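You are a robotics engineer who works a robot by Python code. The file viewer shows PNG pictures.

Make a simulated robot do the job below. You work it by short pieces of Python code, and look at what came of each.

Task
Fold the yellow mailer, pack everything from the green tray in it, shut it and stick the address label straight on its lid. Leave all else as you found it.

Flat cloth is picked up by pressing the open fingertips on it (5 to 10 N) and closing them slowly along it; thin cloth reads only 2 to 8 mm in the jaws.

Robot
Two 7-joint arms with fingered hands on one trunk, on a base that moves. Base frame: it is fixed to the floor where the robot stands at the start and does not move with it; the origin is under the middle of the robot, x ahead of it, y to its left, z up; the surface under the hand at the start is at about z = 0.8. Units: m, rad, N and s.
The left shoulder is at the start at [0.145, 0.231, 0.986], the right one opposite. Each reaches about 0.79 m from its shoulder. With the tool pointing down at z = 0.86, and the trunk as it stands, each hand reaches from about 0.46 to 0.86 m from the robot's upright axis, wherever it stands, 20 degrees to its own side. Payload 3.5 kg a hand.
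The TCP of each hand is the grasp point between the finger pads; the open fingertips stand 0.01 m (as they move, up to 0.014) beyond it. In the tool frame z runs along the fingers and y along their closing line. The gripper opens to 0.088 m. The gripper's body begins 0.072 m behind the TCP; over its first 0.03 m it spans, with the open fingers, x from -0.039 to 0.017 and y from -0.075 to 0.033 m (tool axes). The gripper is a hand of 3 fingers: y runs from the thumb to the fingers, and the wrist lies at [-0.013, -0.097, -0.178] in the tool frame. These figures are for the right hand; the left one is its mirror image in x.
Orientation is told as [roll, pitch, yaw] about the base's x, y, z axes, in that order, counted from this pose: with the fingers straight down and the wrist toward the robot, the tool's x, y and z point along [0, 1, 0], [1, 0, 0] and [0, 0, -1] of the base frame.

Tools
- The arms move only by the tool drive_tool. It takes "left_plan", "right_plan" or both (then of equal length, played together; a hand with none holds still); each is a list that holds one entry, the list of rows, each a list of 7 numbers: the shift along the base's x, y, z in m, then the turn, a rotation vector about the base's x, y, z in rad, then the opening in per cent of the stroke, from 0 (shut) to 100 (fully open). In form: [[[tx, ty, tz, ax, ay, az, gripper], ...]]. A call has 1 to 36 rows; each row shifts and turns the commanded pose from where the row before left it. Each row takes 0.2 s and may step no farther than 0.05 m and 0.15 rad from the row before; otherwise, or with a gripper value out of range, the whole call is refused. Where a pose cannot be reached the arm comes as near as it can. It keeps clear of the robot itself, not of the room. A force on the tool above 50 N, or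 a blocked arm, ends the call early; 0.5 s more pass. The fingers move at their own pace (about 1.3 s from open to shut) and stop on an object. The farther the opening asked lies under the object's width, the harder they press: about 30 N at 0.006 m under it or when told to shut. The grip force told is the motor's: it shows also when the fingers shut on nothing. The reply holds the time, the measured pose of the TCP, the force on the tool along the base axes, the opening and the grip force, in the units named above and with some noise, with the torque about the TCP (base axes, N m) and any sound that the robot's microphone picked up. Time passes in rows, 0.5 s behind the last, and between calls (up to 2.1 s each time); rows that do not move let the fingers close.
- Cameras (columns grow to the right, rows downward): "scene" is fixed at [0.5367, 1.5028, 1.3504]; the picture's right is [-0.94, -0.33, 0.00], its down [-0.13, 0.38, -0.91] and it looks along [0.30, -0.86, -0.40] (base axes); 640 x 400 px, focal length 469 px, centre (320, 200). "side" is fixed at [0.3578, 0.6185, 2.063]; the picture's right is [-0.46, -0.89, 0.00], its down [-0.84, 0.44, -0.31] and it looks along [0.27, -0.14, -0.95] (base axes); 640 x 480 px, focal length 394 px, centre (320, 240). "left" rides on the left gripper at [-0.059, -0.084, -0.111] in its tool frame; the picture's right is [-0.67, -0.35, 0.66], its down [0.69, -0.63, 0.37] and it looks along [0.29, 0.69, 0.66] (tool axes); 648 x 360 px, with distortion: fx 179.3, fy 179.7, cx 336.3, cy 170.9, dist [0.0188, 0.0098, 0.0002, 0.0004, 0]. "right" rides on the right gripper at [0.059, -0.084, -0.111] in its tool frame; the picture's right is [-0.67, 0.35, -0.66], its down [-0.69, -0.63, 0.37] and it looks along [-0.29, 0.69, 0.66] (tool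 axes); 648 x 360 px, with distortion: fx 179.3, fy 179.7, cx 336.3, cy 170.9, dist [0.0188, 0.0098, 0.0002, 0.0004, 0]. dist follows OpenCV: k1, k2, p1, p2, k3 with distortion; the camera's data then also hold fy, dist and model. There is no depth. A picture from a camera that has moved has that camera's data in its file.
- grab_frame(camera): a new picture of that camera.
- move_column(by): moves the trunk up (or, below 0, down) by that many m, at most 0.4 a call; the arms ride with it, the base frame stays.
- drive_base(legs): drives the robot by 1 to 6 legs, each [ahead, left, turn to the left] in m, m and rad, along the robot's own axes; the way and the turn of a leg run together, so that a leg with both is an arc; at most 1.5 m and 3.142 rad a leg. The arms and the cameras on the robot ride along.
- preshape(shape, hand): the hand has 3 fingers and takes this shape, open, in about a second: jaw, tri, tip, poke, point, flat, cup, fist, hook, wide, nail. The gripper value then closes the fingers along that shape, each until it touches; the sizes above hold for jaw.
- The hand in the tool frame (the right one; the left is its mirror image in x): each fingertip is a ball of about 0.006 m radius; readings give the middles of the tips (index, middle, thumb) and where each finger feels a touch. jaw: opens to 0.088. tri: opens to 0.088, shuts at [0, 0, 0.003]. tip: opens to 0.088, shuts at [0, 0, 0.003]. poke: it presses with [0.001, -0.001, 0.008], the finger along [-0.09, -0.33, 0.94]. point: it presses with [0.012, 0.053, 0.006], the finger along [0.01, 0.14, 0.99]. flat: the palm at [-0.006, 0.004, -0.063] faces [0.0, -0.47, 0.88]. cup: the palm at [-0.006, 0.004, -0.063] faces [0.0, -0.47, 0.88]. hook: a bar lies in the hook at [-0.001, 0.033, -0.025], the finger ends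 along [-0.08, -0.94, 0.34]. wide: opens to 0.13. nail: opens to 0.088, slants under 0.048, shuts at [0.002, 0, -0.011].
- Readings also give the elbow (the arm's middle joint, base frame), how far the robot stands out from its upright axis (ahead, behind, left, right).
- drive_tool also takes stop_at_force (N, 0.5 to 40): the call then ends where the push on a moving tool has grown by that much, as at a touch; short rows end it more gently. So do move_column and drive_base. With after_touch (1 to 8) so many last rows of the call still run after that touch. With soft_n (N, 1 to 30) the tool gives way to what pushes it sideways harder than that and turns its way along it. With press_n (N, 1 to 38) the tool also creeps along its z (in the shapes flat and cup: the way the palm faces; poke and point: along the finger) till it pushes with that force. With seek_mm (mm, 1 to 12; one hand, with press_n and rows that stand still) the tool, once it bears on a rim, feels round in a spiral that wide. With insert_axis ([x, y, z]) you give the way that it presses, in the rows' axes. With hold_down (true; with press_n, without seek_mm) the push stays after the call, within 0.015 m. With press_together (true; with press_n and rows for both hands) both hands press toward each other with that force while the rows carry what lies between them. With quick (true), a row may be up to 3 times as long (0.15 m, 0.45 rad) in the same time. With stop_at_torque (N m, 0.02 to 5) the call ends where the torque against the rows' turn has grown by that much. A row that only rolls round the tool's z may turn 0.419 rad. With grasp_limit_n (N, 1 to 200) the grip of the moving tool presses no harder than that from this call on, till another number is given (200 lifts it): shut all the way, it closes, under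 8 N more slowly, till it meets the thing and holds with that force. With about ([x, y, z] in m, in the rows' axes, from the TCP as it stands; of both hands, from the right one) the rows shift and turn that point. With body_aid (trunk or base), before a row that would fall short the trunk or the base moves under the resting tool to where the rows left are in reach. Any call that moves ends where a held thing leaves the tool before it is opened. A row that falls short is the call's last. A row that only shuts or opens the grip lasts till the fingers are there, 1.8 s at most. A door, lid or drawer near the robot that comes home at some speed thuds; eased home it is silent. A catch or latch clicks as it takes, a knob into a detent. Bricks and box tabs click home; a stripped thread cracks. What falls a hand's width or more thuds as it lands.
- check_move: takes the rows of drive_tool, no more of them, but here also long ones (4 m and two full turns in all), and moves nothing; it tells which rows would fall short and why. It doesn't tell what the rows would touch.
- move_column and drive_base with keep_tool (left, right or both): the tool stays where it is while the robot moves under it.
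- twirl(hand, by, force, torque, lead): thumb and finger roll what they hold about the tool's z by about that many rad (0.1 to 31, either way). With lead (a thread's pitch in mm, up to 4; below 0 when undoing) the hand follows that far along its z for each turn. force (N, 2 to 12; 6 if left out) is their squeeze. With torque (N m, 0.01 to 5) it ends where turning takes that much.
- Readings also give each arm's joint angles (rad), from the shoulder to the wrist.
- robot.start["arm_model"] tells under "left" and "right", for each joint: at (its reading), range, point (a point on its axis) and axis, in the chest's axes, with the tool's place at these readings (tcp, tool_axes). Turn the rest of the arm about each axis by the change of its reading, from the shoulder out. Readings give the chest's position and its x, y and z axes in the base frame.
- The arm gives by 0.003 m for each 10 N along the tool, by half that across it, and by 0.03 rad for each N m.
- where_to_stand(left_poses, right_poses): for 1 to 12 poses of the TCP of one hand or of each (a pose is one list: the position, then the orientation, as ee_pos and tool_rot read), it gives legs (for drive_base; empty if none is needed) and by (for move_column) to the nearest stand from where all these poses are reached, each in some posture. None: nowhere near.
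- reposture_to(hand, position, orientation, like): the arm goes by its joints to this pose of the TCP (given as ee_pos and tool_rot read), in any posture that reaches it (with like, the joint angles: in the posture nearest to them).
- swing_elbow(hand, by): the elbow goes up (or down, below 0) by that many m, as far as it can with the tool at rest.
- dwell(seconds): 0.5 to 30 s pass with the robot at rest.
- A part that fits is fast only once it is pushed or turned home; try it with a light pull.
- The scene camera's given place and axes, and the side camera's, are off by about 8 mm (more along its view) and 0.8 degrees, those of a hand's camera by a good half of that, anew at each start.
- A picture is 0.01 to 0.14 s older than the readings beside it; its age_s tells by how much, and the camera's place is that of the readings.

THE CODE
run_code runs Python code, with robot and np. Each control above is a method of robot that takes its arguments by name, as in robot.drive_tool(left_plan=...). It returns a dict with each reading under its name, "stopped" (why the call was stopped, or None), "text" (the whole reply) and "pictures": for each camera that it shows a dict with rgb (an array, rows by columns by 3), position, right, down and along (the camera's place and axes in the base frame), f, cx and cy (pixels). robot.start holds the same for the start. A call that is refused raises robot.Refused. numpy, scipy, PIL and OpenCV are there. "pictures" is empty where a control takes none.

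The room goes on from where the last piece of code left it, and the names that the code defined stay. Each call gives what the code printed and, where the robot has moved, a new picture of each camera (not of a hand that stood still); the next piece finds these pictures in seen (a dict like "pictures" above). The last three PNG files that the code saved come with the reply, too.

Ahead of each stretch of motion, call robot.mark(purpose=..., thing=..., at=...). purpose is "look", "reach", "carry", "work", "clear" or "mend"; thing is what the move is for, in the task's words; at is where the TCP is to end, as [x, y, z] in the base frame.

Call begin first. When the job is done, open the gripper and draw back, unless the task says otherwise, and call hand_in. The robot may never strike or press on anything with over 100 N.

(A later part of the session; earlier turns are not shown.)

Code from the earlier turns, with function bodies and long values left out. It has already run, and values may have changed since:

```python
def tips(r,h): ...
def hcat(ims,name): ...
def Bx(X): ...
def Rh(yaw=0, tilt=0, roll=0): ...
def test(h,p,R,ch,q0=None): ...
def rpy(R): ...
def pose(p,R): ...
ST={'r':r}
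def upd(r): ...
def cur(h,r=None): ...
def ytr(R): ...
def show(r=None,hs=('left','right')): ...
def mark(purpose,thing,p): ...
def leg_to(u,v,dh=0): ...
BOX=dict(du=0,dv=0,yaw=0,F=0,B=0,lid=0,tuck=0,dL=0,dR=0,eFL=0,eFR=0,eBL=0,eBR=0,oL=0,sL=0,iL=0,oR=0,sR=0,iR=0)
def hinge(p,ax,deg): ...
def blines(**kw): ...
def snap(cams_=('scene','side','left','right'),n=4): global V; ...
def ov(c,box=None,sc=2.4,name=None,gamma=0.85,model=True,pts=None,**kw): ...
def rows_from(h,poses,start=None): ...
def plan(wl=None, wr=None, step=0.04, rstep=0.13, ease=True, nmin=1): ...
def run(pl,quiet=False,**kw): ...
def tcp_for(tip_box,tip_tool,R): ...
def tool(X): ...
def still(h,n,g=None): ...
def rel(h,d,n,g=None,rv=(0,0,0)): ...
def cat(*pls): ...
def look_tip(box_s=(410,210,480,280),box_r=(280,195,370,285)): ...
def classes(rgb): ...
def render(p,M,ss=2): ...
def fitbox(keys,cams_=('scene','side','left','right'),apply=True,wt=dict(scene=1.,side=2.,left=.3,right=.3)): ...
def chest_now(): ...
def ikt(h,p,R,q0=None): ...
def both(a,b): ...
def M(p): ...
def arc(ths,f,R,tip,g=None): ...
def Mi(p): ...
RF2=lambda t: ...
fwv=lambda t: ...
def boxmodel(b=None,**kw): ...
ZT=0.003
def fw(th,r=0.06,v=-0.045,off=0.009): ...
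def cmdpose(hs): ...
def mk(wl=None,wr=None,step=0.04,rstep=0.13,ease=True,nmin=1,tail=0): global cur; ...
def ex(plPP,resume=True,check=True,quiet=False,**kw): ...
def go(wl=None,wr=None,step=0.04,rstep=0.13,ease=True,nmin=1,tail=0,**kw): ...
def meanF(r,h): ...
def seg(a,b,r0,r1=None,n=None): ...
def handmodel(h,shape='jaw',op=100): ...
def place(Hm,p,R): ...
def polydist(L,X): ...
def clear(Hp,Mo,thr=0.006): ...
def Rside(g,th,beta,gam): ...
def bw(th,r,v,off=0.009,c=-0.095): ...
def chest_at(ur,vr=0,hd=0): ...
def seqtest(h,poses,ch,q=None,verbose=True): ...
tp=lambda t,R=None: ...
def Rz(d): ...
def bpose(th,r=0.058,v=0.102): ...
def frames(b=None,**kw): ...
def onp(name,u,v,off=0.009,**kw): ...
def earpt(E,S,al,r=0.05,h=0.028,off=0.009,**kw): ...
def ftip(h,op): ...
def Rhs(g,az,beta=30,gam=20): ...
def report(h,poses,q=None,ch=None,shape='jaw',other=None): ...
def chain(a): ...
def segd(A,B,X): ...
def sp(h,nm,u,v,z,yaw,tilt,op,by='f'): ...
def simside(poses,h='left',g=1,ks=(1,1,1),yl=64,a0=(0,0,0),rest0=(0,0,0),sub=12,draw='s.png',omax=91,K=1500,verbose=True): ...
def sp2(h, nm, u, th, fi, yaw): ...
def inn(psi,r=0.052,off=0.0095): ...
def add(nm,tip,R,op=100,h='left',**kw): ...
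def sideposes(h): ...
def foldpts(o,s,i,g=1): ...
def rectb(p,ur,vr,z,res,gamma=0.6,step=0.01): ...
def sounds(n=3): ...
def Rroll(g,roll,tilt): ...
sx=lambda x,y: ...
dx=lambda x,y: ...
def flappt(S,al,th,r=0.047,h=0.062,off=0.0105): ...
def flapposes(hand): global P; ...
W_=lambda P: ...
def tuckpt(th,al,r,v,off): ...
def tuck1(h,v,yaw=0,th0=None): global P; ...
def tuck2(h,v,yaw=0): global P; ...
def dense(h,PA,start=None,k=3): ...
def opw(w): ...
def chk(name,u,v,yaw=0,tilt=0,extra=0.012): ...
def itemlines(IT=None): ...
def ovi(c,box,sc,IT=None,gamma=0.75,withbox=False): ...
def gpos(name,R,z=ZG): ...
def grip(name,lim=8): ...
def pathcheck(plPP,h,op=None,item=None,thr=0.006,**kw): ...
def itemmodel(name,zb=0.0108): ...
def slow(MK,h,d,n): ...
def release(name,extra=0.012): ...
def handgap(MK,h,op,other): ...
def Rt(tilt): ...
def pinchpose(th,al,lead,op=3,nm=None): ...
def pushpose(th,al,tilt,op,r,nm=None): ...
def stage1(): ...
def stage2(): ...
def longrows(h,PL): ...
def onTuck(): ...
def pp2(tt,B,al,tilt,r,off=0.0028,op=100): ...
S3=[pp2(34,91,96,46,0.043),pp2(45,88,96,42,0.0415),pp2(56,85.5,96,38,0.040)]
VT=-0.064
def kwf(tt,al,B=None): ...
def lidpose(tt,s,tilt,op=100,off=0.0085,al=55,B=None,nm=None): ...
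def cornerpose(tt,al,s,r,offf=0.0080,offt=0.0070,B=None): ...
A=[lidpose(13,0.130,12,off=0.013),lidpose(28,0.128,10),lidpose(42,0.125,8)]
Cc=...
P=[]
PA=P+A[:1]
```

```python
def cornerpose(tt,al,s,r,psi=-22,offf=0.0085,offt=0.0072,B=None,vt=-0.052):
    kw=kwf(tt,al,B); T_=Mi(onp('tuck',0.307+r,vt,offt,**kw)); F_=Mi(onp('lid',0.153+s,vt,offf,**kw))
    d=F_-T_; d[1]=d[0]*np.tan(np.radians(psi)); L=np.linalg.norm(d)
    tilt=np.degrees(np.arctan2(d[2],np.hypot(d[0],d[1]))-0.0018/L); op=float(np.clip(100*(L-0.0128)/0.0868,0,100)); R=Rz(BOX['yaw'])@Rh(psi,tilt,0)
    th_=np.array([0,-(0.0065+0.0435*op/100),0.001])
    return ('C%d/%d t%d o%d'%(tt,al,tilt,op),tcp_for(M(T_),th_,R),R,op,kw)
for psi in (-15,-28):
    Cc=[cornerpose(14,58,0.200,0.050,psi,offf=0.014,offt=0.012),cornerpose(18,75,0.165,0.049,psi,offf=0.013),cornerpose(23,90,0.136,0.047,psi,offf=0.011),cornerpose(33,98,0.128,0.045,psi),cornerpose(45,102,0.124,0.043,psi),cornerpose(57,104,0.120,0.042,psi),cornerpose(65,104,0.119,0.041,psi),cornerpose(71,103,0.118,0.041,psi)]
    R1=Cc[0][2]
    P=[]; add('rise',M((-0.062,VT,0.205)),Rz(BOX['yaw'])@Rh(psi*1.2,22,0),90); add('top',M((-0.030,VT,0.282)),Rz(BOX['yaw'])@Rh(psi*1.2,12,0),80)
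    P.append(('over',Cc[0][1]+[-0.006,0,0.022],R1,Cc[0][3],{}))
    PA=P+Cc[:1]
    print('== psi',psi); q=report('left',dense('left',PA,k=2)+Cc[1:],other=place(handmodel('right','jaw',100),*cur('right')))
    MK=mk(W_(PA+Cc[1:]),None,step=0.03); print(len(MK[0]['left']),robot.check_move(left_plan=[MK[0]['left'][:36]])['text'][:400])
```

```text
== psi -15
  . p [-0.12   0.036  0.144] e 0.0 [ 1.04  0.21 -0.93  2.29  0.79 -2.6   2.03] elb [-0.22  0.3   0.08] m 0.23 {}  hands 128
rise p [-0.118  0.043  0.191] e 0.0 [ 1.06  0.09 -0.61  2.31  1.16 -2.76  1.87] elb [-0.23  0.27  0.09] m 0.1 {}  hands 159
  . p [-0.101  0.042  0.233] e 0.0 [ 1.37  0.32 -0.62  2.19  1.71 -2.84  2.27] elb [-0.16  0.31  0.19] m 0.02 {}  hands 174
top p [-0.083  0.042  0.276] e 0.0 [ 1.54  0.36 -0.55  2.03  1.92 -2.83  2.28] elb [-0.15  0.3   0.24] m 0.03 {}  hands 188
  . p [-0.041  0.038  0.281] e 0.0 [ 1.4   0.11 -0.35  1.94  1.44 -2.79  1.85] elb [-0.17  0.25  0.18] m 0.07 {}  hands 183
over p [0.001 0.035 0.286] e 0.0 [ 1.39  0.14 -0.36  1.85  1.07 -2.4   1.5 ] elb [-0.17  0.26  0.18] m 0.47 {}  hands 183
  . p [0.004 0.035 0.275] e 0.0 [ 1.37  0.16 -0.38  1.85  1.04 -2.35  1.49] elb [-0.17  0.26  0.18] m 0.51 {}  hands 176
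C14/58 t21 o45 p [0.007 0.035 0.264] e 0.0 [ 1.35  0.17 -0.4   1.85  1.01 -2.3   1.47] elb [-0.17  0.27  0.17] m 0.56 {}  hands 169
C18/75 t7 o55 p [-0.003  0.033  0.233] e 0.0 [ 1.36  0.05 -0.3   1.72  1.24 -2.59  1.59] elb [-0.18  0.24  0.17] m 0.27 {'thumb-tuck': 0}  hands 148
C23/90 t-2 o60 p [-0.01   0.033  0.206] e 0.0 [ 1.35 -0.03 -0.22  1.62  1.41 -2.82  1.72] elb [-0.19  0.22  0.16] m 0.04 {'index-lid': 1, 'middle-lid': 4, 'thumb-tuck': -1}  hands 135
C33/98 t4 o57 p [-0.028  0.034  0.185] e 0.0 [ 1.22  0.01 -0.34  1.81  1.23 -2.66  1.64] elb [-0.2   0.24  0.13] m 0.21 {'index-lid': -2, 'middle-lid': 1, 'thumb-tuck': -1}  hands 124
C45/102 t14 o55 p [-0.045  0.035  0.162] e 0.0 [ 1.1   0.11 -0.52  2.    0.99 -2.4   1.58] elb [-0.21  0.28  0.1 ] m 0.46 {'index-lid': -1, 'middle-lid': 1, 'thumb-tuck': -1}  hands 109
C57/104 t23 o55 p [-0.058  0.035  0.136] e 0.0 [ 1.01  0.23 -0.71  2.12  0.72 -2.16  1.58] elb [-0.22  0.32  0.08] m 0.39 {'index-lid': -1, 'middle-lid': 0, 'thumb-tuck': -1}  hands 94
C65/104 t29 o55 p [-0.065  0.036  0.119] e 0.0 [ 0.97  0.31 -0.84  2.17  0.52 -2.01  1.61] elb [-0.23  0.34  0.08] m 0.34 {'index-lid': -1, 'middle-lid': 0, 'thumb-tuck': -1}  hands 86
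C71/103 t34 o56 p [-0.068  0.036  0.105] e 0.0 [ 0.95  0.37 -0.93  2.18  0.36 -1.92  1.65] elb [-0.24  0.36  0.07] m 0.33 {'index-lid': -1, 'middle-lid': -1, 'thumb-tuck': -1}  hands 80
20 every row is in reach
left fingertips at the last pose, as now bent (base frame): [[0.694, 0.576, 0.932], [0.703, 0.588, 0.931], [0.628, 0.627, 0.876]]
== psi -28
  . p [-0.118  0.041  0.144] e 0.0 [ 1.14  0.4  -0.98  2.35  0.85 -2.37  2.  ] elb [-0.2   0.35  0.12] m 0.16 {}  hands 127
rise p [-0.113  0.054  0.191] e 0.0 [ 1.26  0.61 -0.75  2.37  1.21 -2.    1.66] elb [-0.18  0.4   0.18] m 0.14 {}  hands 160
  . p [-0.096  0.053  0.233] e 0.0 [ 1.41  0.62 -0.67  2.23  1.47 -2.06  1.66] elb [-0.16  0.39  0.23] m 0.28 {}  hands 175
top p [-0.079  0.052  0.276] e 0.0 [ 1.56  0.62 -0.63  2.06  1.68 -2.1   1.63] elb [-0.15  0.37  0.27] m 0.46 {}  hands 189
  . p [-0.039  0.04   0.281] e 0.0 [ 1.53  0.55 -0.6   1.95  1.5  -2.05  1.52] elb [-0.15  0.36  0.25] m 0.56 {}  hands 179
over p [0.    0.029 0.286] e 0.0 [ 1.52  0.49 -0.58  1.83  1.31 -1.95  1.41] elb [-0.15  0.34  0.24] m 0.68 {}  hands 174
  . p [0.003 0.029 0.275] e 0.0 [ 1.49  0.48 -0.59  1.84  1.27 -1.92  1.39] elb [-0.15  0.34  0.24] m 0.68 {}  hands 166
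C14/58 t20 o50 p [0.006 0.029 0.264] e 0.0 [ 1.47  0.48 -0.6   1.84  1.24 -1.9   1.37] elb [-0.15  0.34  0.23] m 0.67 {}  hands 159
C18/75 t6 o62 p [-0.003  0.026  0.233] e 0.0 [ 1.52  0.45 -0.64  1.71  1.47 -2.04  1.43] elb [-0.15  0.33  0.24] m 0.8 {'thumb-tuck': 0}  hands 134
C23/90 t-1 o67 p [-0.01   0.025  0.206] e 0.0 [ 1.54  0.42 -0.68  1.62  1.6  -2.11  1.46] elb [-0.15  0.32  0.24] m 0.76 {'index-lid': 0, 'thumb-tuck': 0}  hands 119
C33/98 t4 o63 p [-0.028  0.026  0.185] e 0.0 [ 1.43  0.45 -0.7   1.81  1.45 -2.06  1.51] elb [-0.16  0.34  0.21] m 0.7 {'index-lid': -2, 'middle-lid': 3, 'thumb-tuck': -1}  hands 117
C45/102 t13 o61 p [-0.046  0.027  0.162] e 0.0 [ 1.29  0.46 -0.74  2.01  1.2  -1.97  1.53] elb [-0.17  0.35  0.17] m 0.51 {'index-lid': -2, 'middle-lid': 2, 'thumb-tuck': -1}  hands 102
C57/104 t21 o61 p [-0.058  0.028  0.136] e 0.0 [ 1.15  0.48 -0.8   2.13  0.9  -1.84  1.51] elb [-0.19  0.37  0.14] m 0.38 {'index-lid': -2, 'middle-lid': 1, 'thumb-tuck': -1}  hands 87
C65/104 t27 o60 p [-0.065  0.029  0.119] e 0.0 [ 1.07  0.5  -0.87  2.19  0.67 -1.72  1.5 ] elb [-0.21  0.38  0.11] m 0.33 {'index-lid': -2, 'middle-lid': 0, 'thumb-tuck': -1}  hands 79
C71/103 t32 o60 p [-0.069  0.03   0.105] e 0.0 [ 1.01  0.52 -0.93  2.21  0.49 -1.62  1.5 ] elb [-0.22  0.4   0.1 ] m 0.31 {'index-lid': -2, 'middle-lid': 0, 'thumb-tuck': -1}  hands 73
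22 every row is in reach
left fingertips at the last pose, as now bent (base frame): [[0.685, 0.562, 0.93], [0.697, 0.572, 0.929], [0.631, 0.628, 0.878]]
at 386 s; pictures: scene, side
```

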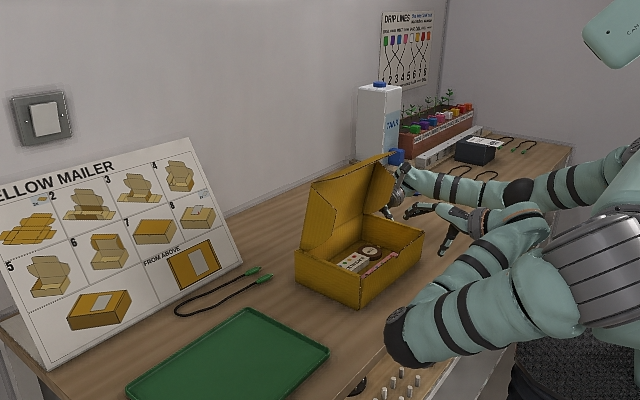

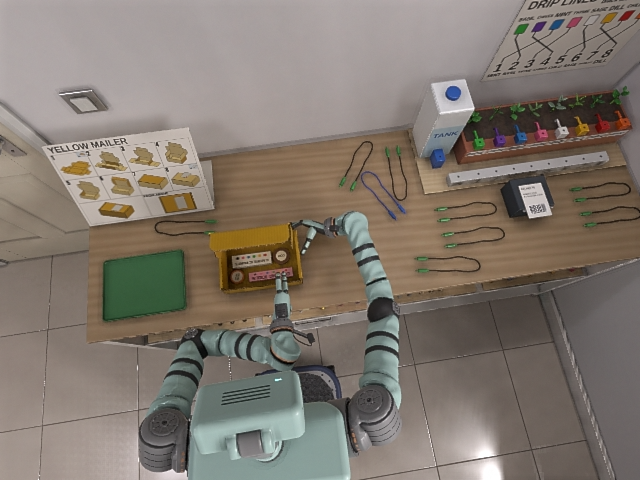

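```python
from scipy.optimize import brentq
PSI=-28; OPC=70; VTH=-0.056
def cp2(tt,al,r,offf=0.0095,offt=0.0072,B=None,op=None,psi=None):
    op=OPC if op is None else op; psi=PSI if psi is None else psi
    kw=kwf(tt,al,B); T_=Mi(onp('tuck',0.307+r,VTH,offt,**kw)); L=0.0128+0.0868*op/100
    def dv(s):
        d=Mi(onp('lid',0.153+s,VTH,offf,**kw))-T_; d[1]=d[0]*np.tan(np.radians(psi)); return d
    s=brentq(lambda s:np.linalg.norm(dv(s))-L,0.05,0.150); d=dv(s)
    tilt=np.degrees(np.arctan2(d[2],np.hypot(d[0],d[1]))-0.0018/L); R=Rz(BOX['yaw'])@Rh(psi,tilt,0)
    return ('C%d/%d t%d s%d'%(tt,al,tilt,1000*s),tcp_for(M(T_),thtip(op),R),R,op,kw)
def thtip(op): return np.array([0,-(0.0065+0.0435*op/100),0.001])
def thumbpose(tt,al,r,tilt,offt=0.0072):
    kw=kwf(tt,al); R=Rz(BOX['yaw'])@Rh(PSI,tilt,0)
    return ('T%d/%d'%(tt,al),tcp_for(onp('tuck',0.307+r,VTH,offt,**kw),thtip(OPC),R),R,OPC,kw)
T0=thumbpose(12.8,55,0.045,3,0.015)
Cc=[thumbpose(15,65,0.045,1),thumbpose(19,80,0.045,-2),cp2(25,93,0.0445,offf=0.011),cp2(34,99,0.044),cp2(45,102,0.043),cp2(56,104,0.042)]
P=[]; add('rise',M((-0.064,VT,0.205)),Rz(BOX['yaw'])@Rh(-33,22,0),90); add('top',M((-0.022,VT,0.288)),Rz(BOX['yaw'])@Rh(-33,10,0),75)
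P.append(('over',T0[1]+[-0.012,0,0.020],T0[2],OPC,{})); PA=P+[T0]
q=report('left',PA+Cc,other=place(handmodel('right','jaw',100),*cur('right')))
MK=mk(W_(PA),None,step=0.035); pathcheck(MK,'left',thr=0.010)
```

```text
rise p [-0.115  0.053  0.191] e 0.0 [ 1.26  0.59 -0.74  2.37  1.21 -2.04  1.69] elb [-0.18  0.39  0.18] m 0.14 {}  hands 161
top p [-0.07   0.05   0.284] e 0.0 [ 1.59  0.6  -0.61  1.98  1.72 -2.14  1.62] elb [-0.15  0.37  0.28] m 0.53 {}  hands 190
over p [0.015 0.019 0.28 ] e 0.0 [ 1.68  0.42 -0.61  1.49  1.6  -2.09  1.38] elb [-0.14  0.3   0.29] m 0.77 {}  hands 156
T12/55 p [0.027 0.019 0.26 ] e 0.0 [ 1.64  0.4  -0.61  1.46  1.53 -2.03  1.31] elb [-0.15  0.3   0.27] m 0.8 {}  hands 145
T15/65 p [0.014 0.02  0.242] e 0.0 [ 1.61  0.41 -0.64  1.51  1.56 -2.06  1.37] elb [-0.15  0.31  0.26] m 0.8 {'thumb-tuck': 0}  hands 132
T19/80 p [0.001 0.02  0.222] e 0.0 [ 1.59  0.41 -0.67  1.54  1.61 -2.1   1.42] elb [-0.15  0.31  0.25] m 0.76 {'thumb-tuck': 0}  hands 121
C25/93 t-6 s125 p [-0.011  0.02   0.198] e 0.0 [ 1.57  0.4  -0.7   1.54  1.67 -2.13  1.46] elb [-0.15  0.31  0.25] m 0.73 {'index-lid': 0, 'thumb-tuck': -1}  hands 110
C34/99 t-1 s118 p [-0.026  0.02   0.18 ] e 0.0 [ 1.47  0.42 -0.72  1.71  1.54 -2.09  1.51] elb [-0.15  0.32  0.22] m 0.78 {'index-lid': -2, 'middle-lid': 3, 'thumb-tuck': -1}  hands 106
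C45/102 t7 s114 p [-0.042  0.021  0.159] e 0.0 [ 1.35  0.44 -0.75  1.9   1.33 -2.01  1.54] elb [-0.16  0.34  0.19] m 0.61 {'index-lid': -2, 'middle-lid': 3, 'thumb-tuck': -1}  hands 93
C56/104 t14 s110 p [-0.053  0.022  0.136] e 0.0 [ 1.23  0.45 -0.79  2.04  1.07 -1.91  1.53] elb [-0.18  0.36  0.15] m 0.48 {'index-lid': -1, 'middle-lid': 2, 'thumb-tuck': -1}  hands 79
0 [-0.106 -0.063  0.106] 
1 [-0.106 -0.056  0.119] 
2 [-0.105 -0.05   0.136] 
3 [-0.104 -0.046  0.154] 
4 [-0.102 -0.043  0.174] 
5 [-0.1   -0.042  0.197] 
6 [-0.091 -0.043  0.231] 
7 [-0.075 -0.043  0.267] 
8 [-0.056 -0.045  0.284] 
9 [-0.028 -0.054  0.284] 
10 [ 0.007 -0.068  0.282] 
11 [ 0.033 -0.073  0.278] 
12 [ 0.041 -0.073  0.26 ] {'thumb-tuck': 8}
at 386 s; pictures: scene, side
```

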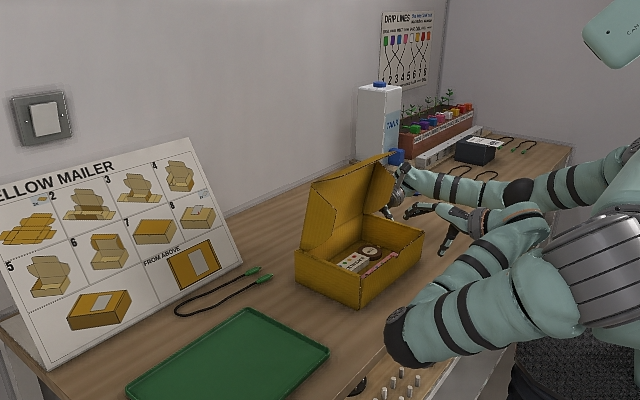

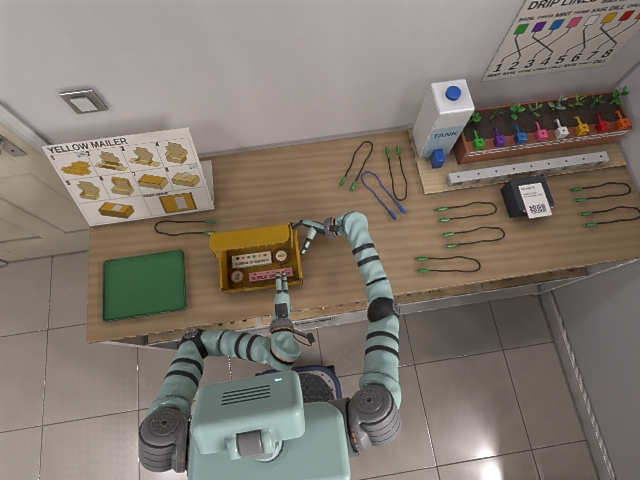

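```python
mark('mend','mailer: lid and tuck flap',T0[1])
r=ex(MK)
mark('work','mailer: lid',Cc[-1][1])
r=go(W_(Cc[:4]),None,step=0.008,rstep=0.06,tail=2,stop_at_force=11)
snap(n=3); BOX.update(Cc[3][4])
fitbox(['du','dv','B','lid','tuck'],('scene','side','left','right'))
def contacts():
    T=[Bx(t) for t in tips(ST['r'],'left')]; Fr=frames()
    a=np.linalg.inv(Fr['tuck'])@np.array([*T[2],1]); print('thumb on tuck r,v,off',np.round([a[0]-0.307,a[1],ZT-a[2]],4))
    for t in T[:2]:
        a=np.linalg.inv(Fr['lid'])@np.array([*t,1]); print(' finger on lid s,v,off',np.round([a[0]-0.153,a[1],ZT-a[2]],4))
contacts()
hcat([ov('scene',(280,140,440,320),5,model=False,gamma=0.7), ov('scene',(280,140,440,320),5,gamma=0.7)],'a.png')
ov('left',None,2.0,'b.png',gamma=0.7); ov('right',(0,60,460,360),3.0,'c.png')
```

```text
t 389.2 stopped: None | base [-0.5598  0.0935] -0.054 chest z 1.0855 [-0.166, 0.288]
  left jaw p [0.0253 0.019  0.2598] ytr [-29.4   2.6  -0.2] F [ 0.5 -0.2  0.3] w 0.06 gf 0.1 elbow [-0.15  0.31  0.29] q [ 1.67  0.44 -0.67  1.46  1.56 -1.98  1.32]
     tips [[0.0542, -0.0023, 0.2582], [0.0609, 0.0092, 0.2592], [-0.0071, 0.0375, 0.2551]]
  >> left joints allow a turn about the tool's z of: [1.571, -1.571]
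t 393.7 stopped: None | base [-0.5598  0.0935] -0.054 chest z 1.0848 [-0.166, 0.288]
  left jaw p [-0.0284  0.0221  0.1792] ytr [-28.9  -1.5  -0.1] F [-2.9  1.4  3.9] w 0.0603 gf 0.0 elbow [-0.16  0.33  0.24] q [ 1.51  0.46 -0.77  1.71  1.56 -2.04  1.52]
     tips [[0.0021, 0.0003, 0.1753], [0.0072, 0.0126, 0.1761], [-0.0612, 0.0399, 0.1781]]
  >> left_mean force: [-2.12, 1.33, 3.94]
  >> left_touch: [-, -, [0.0007, -0.0358, 0.0053]]
  >> right_mean force: [0.02, -0.2, -0.46]
  >> left joints allow a turn about the tool's z of: [2.094, -1.571]
fit {'du': -0.0119, 'dv': 0.0917, 'B': 90.633, 'lid': 38.5308, 'tuck': 98.3524} cost 6079 -> 3775
thumb on tuck r,v,off [ 0.0332 -0.0528  0.0098]
 finger on lid s,v,off [ 0.1163 -0.0911  0.0137]
 finger on lid s,v,off [ 0.1138 -0.0787  0.0179]
at 394 s; pictures: scene, left, side, a.png, b.png, c.png
```

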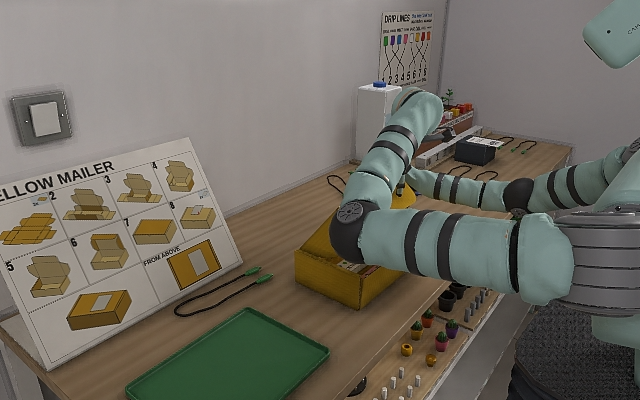

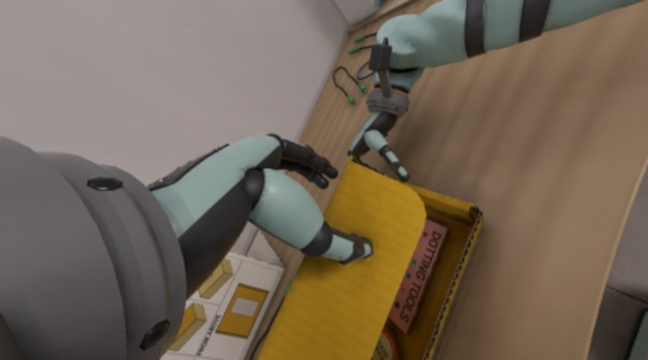

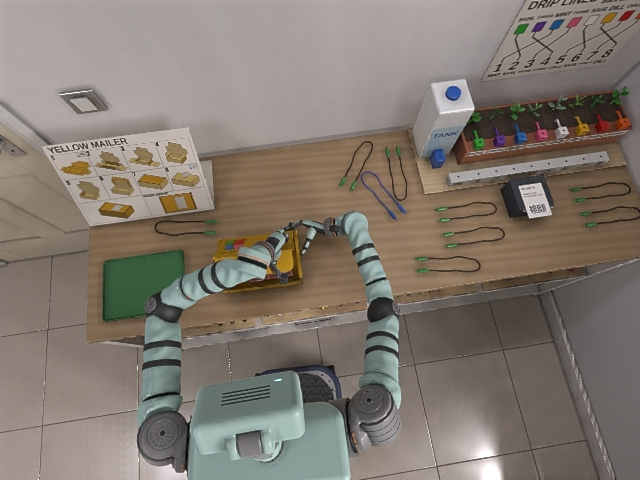

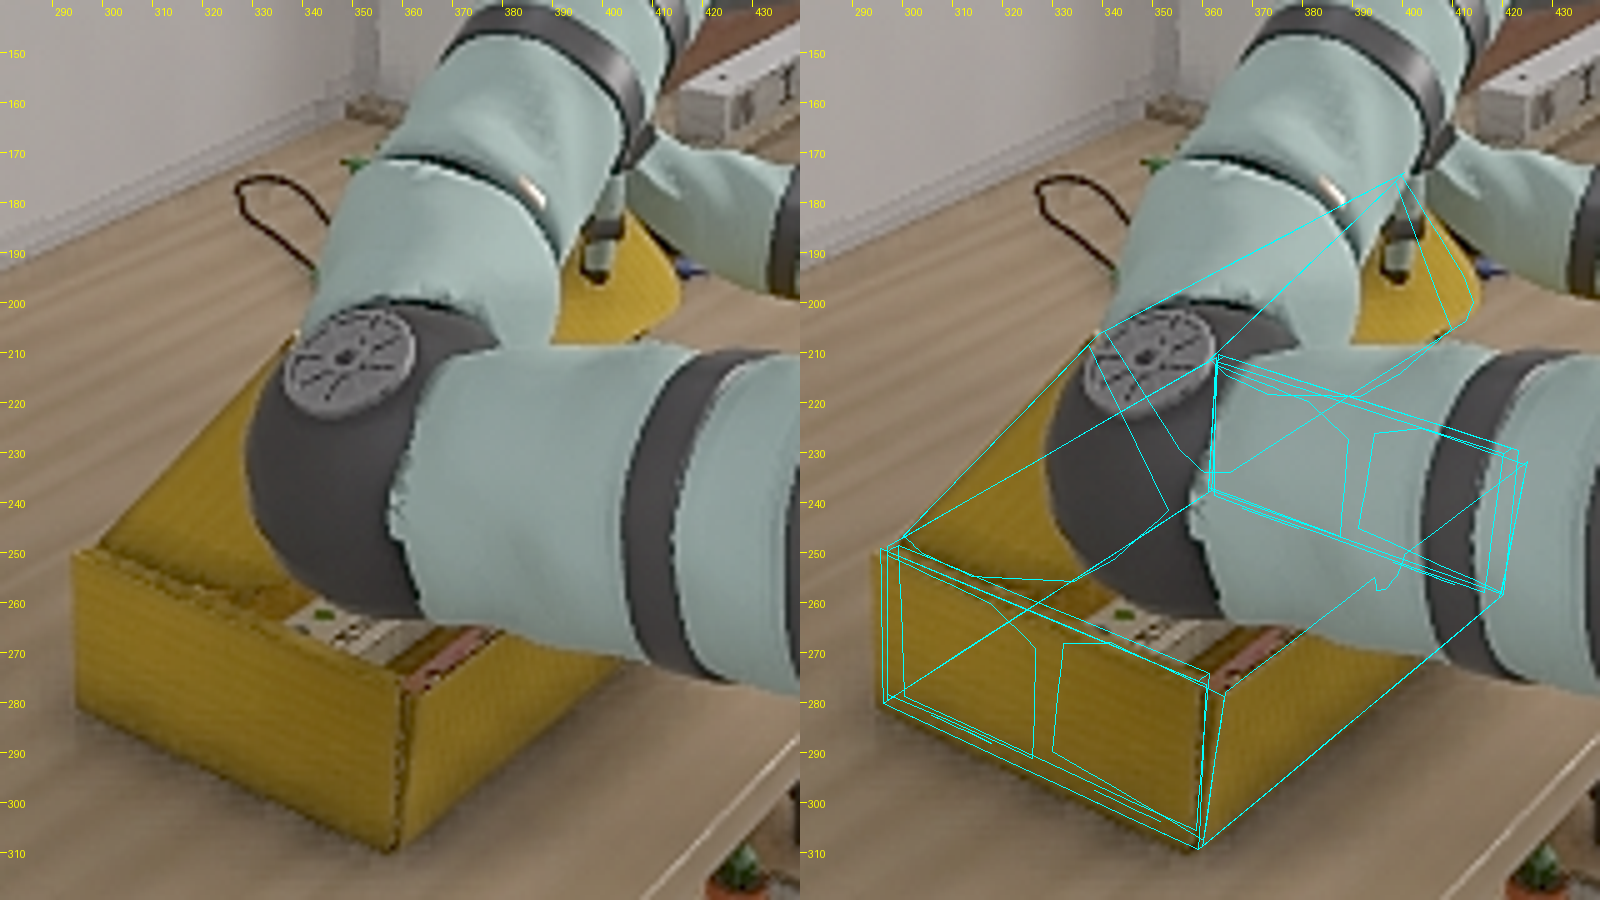

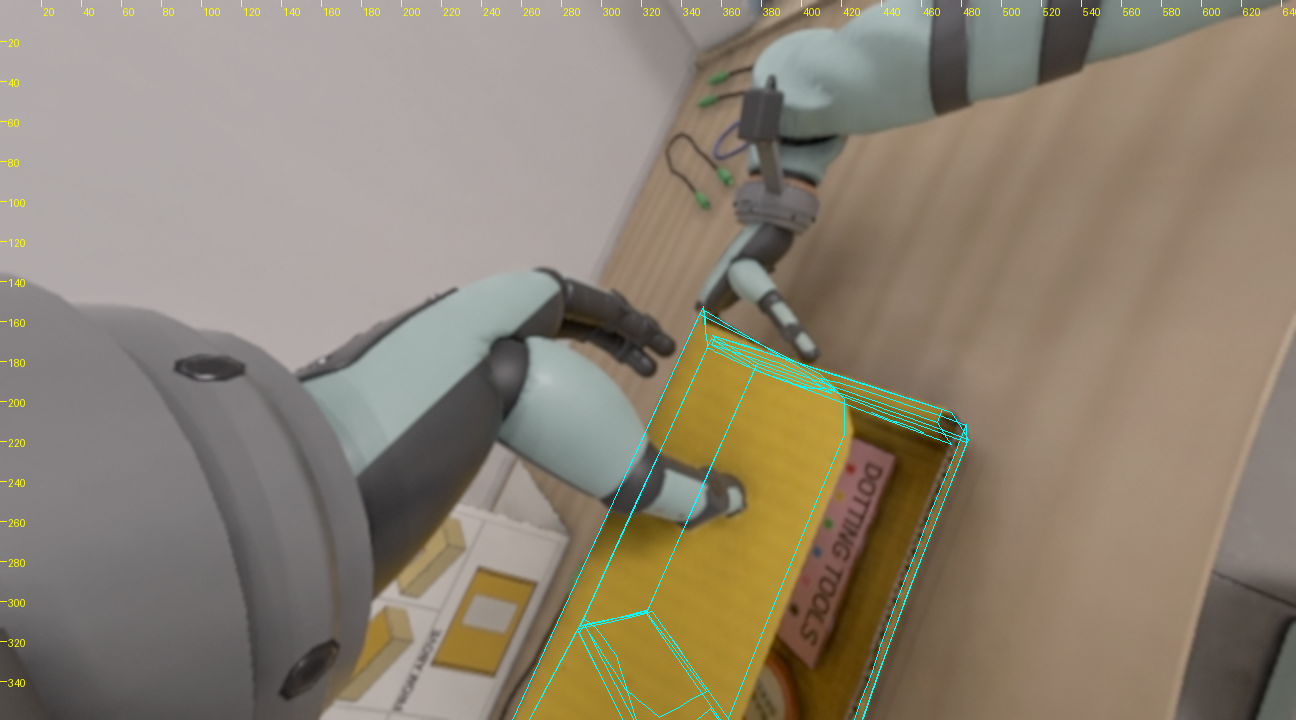

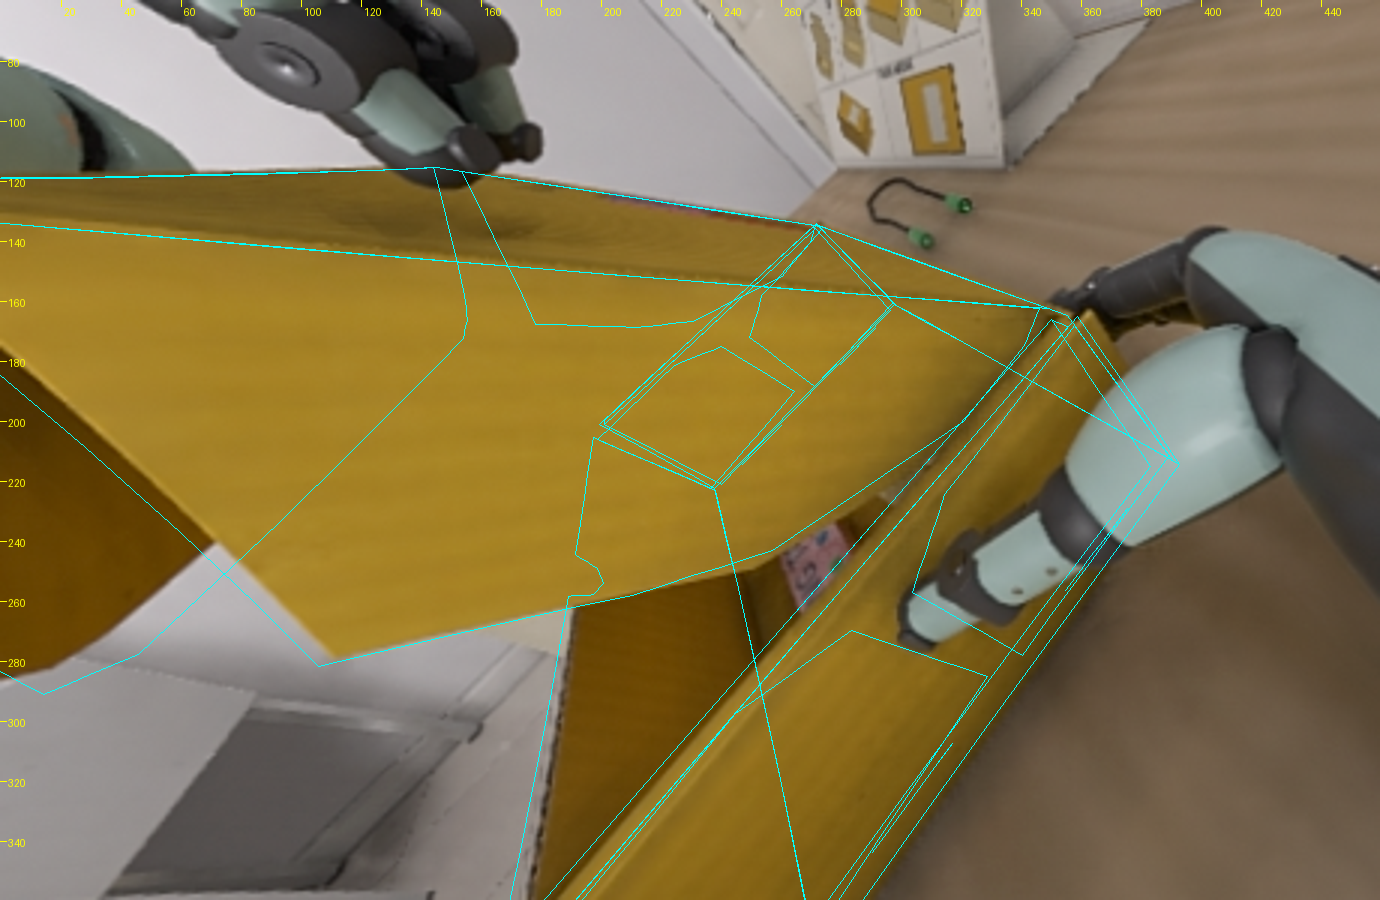

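```python
BOX.update(du=-0.0125,dv=0.0925,B=90.6,lid=38.5,tuck=95.5); contacts()
VTH=-0.0535
cm=cmdpose(['left'])['left'][0]; T_=Bx(tips(ST['r'],'left')[2]); Rl=cur('left')[1]
a=np.linalg.inv(frames()['tuck'])@np.array([*(cm+Rl@thtip(OPC)),1]); print('commanded thumb r,v,off',np.round([a[0]-0.307,a[1],ZT-a[2]],4))
oc=float(ZT-a[2])
Cd=[cp2(47,98,0.0335,offf=0.012,offt=oc),cp2(57,102,0.034,offf=0.011,offt=oc)]
report('left',Cd)
mark('work','mailer: lid',Cd[-1][1])
r=go(W_(Cd),None,step=0.008,rstep=0.06,tail=2,stop_at_force=9)
snap(n=3); BOX.update(Cd[-1][4])
fitbox(['du','dv','B','lid','tuck'],('scene','side','left','right'))
contacts()
hcat([ov('scene',(280,170,440,320),5,model=False,gamma=0.7), ov('scene',(280,170,440,320),5,gamma=0.7)],'a.png')
hcat([ov('left',(290,110,530,360),3.4,gamma=0.7,model=False),ov('left',(290,110,530,360),3.4,gamma=0.7)],'b.png'); ov('right',(0,100,460,360),3.0,'c.png')
```

```text
thumb on tuck r,v,off [ 0.0334 -0.0536  0.0077]
 finger on lid s,v,off [ 0.1159 -0.0919  0.0141]
 finger on lid s,v,off [ 0.1135 -0.0795  0.0183]
commanded thumb r,v,off [ 0.0309 -0.0547  0.007 ]
C47/98 t0 s110 p [-0.04   0.022  0.16 ] e 0.0 [ 1.45  0.47 -0.79  1.81  1.49 -2.01  1.55] elb [-0.16  0.34  0.22] m 0.71 {'index-lid': 1, 'thumb-tuck': -1} 
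C57/102 t8 s107 p [-0.051  0.023  0.138] e 0.0 [ 1.32  0.48 -0.82  1.96  1.25 -1.93  1.56] elb [-0.17  0.36  0.18] m 0.55 {'index-lid': 0, 'middle-lid': 3, 'thumb-tuck': -1} 
t 396.6 stopped: None | base [-0.5598  0.0935] -0.054 chest z 1.0848 [-0.166, 0.288]
  left jaw p [-0.0522  0.0242  0.1382] ytr [-29.    8.9   0.2] F [-3.  -0.7  3.3] w 0.0585 gf 0.1 elbow [-0.17  0.36  0.18] q [ 1.32  0.48 -0.81  1.97  1.25 -1.95  1.57]
     tips [[-0.0217, 0.0023, 0.1411], [-0.0167, 0.0146, 0.1416], [-0.0842, 0.0417, 0.1304]]
  >> left_mean force: [-2.52, 0.39, 2.77]
  >> left_touch: [-, -, [0.0015, -0.0349, 0.0049]]
  >> right_mean force: [0.79, -0.41, 0.21]
  >> right_touch: [[0.0046, 0.0461, 0.0051], [-0.0086, 0.0465, 0.0064], -]
  >> left joints allow a turn about the tool's z of: [2.618, -0.873]
fit {'du': -0.0101, 'dv': 0.0935, 'B': 89.4546, 'lid': 58.9096, 'tuck': 97.3593} cost 3812 -> 3114
thumb on tuck r,v,off [ 0.0336 -0.0533  0.0091]
 finger on lid s,v,off [ 0.1104 -0.0914  0.0079]
 finger on lid s,v,off [ 0.1066 -0.079   0.0108]
at 397 s; pictures: scene, left, side, a.png, b.png, c.png
```

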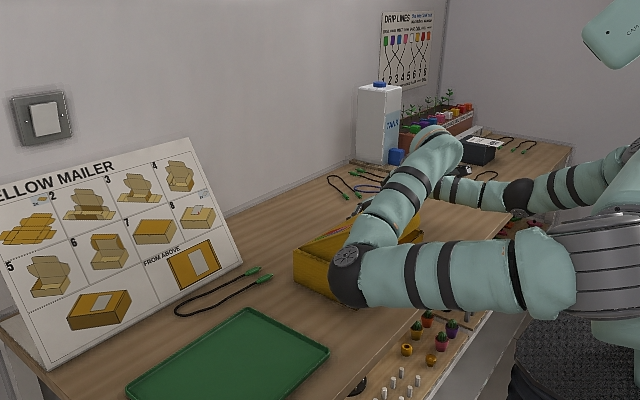

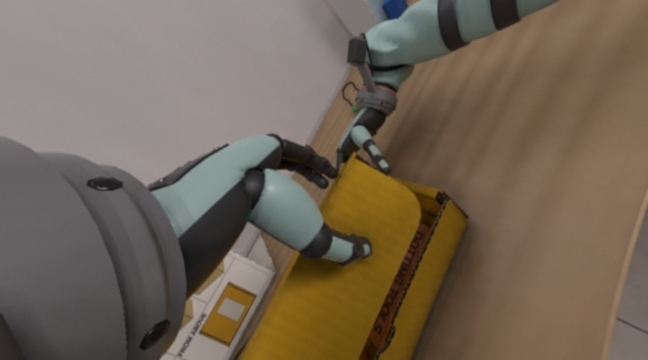

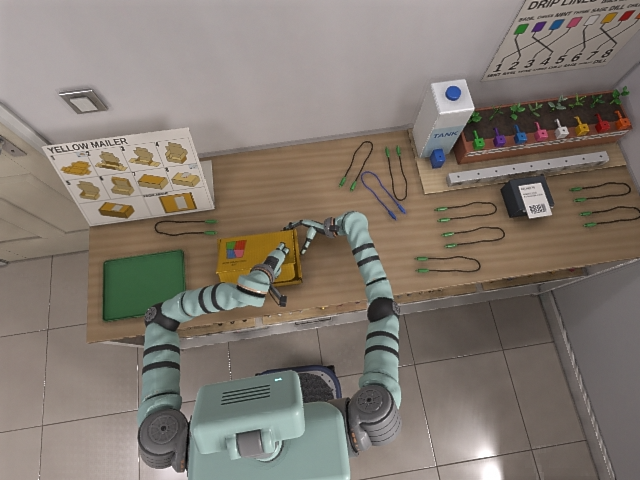

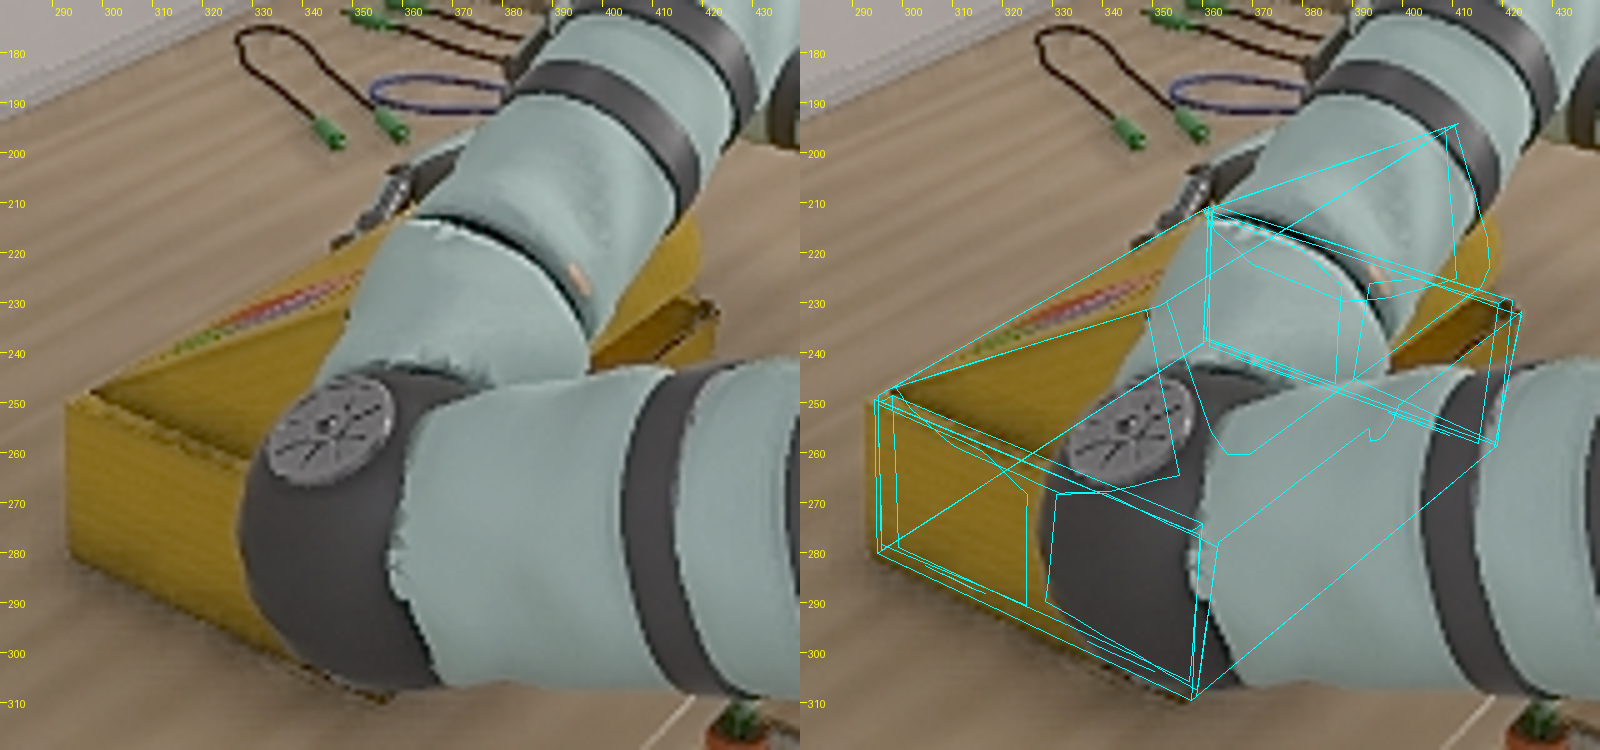

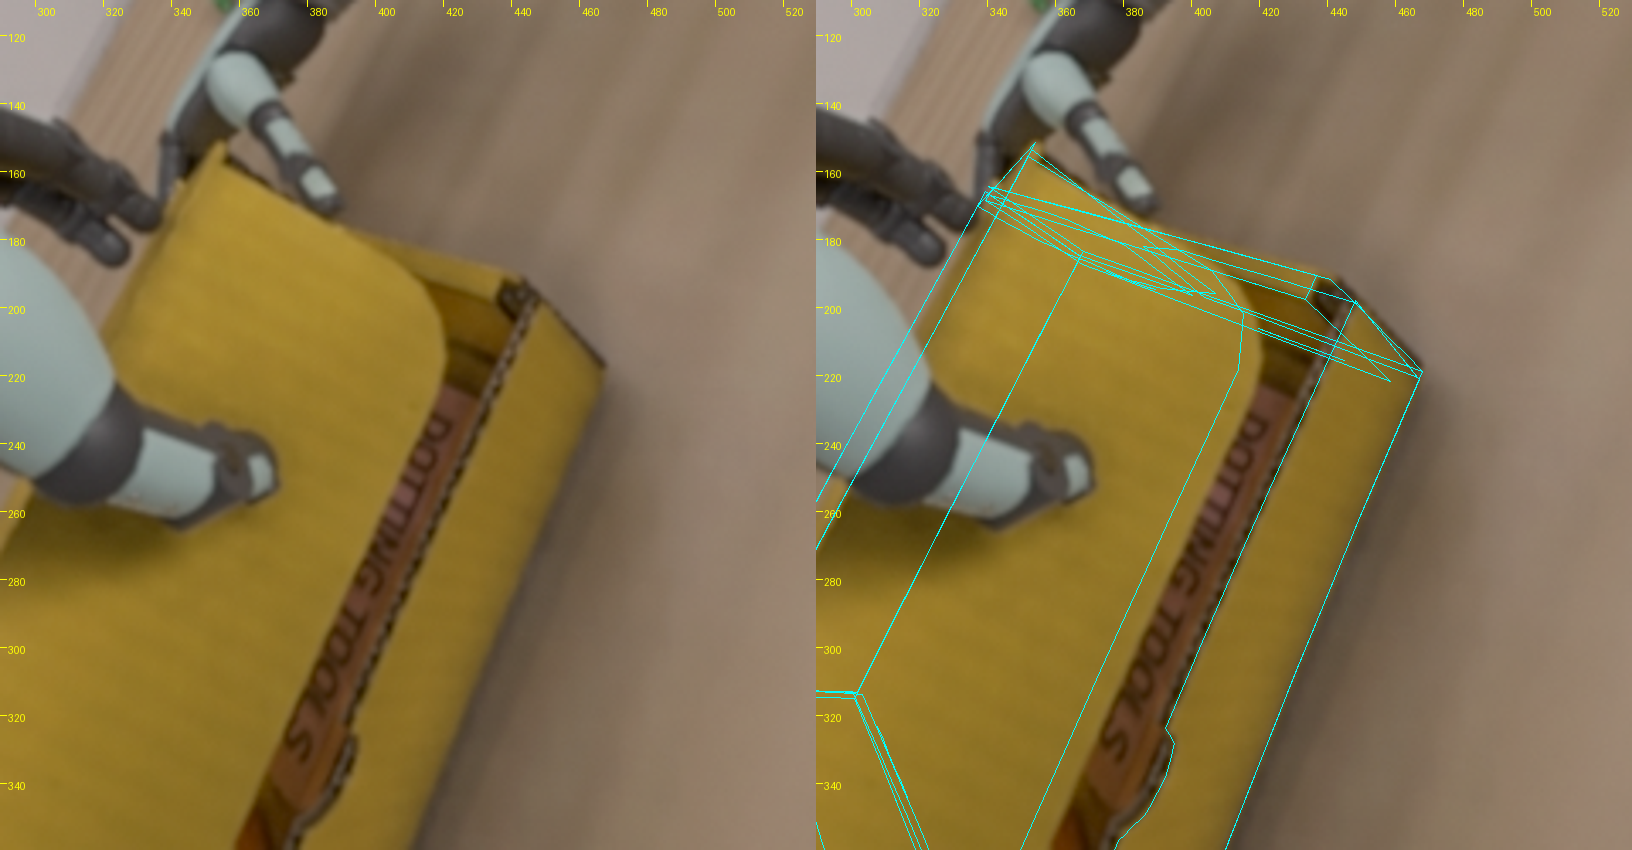

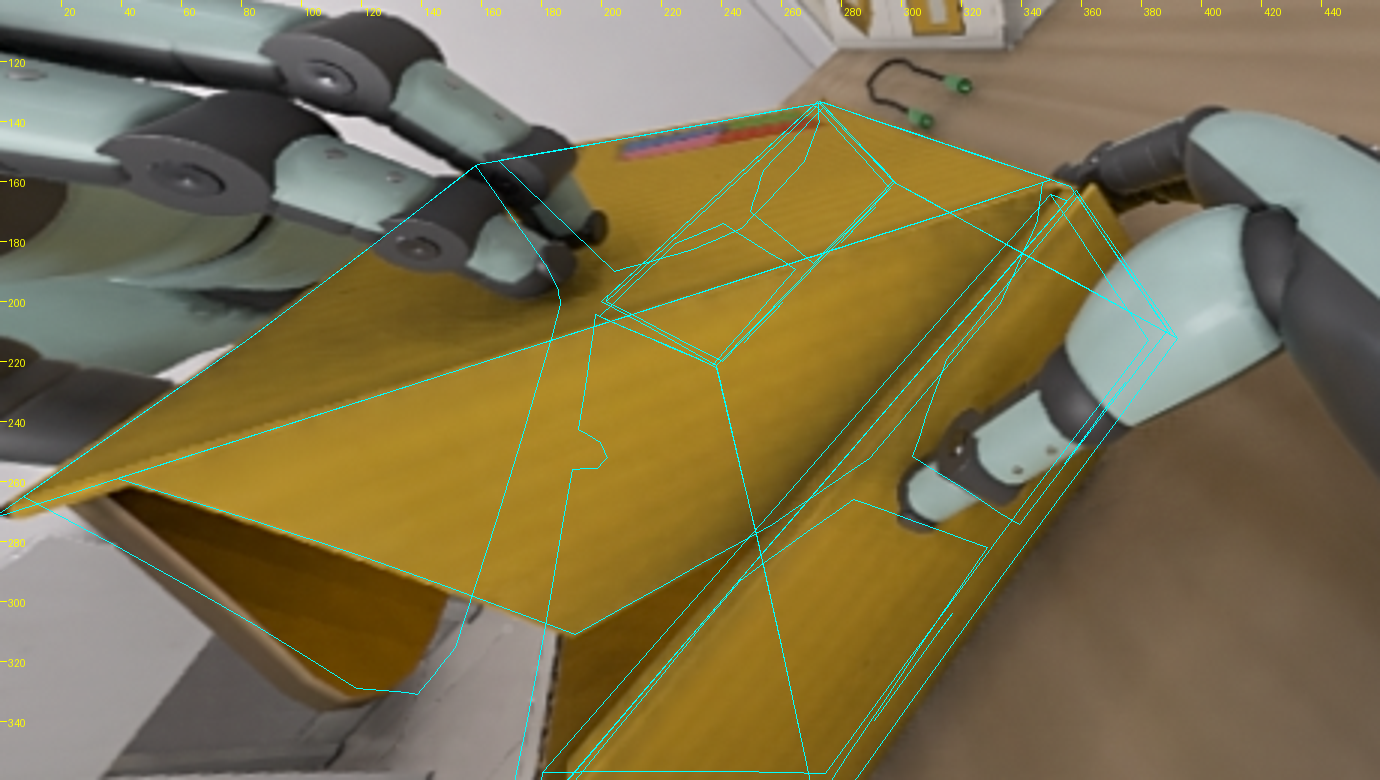

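```python
BOX.update(tuck=96); contacts()
cm=cmdpose(['left'])['left'][0]; Rl=cur('left')[1]
a=np.linalg.inv(frames()['tuck'])@np.array([*(cm+Rl@thtip(OPC)),1]); oc=float(ZT-a[2]); print('commanded thumb',np.round([a[0]-0.307,a[1],oc],4))
Ce=[cp2(60.5,107,float(a[0]-0.307),offf=0.0115,offt=oc)]
report('left',Ce)
mark('work','mailer: tuck flap',Ce[-1][1])
r=go(W_(Ce),None,step=0.004,rstep=0.04,tail=2)
snap(n=4); BOX.update(Ce[-1][4]); BOX['tuck']=103
fitbox(['du','dv','B','lid','tuck'],('scene','side','left','right'))
contacts()
hcat([ov('left',(290,110,530,360),3.4,gamma=0.7,model=False),ov('left',(290,110,530,360),3.4,gamma=0.7,F=87.5)],'b.png'); ov('right',(0,100,460,360),3.0,'c.png',F=87.5)
hcat([ov('scene',(370,200,440,270),10,model=False,gamma=0.7), ov('scene',(370,200,440,270),10,gamma=0.7,F=87.5)],'a.png')
```

```text
thumb on tuck r,v,off [ 0.0338 -0.0533  0.0083]
 finger on lid s,v,off [ 0.1104 -0.0914  0.0079]
 finger on lid s,v,off [ 0.1066 -0.079   0.0108]
commanded thumb [ 0.0325 -0.0549  0.0075]
C60/107 t10 s104 p [-0.048  0.024  0.13 ] e 0.0 [ 1.29  0.48 -0.82  1.97  1.17 -1.89  1.53] elb [-0.17  0.36  0.17] m 0.54 {'index-lid': 1, 'middle-lid': 3, 'thumb-tuck': 0} 
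t 398.2 stopped: None | base [-0.5598  0.0935] -0.054 chest z 1.0848 [-0.166, 0.288]
  left jaw p [-0.0487  0.0263  0.1317] ytr [-29.2  10.7  -0.1] F [-4.9  0.4  2.5] w 0.0632 gf 0.0 elbow [-0.17  0.36  0.17] q [ 1.28  0.48 -0.82  1.99  1.17 -1.9   1.54]
     tips [[-0.0183, 0.0044, 0.1358], [-0.0133, 0.0167, 0.1362], [-0.0815, 0.0444, 0.1213]]
  >> left_mean force: [-4.06, 1.53, 2.8]
  >> left_touch: [-, -, [0.0024, -0.0352, 0.0049]]
  >> right_mean force: [3.21, -1.65, 0.13]
  >> right_touch: [[0.0051, 0.0462, 0.0052], [-0.0096, 0.047, 0.0063], -]
  >> left joints allow a turn about the tool's z of: [2.793, -0.698]
fit {'du': -0.0087, 'dv': 0.0946, 'B': 89.282, 'lid': 62.0854, 'tuck': 102.8584} cost 3585 -> 3272
thumb on tuck r,v,off [ 0.0325 -0.0517  0.0085]
 finger on lid s,v,off [ 0.1058 -0.0904  0.0098]
 finger on lid s,v,off [ 0.1018 -0.078   0.0124]
at 398 s; pictures: scene, left, side, b.png, c.png, a.png
```

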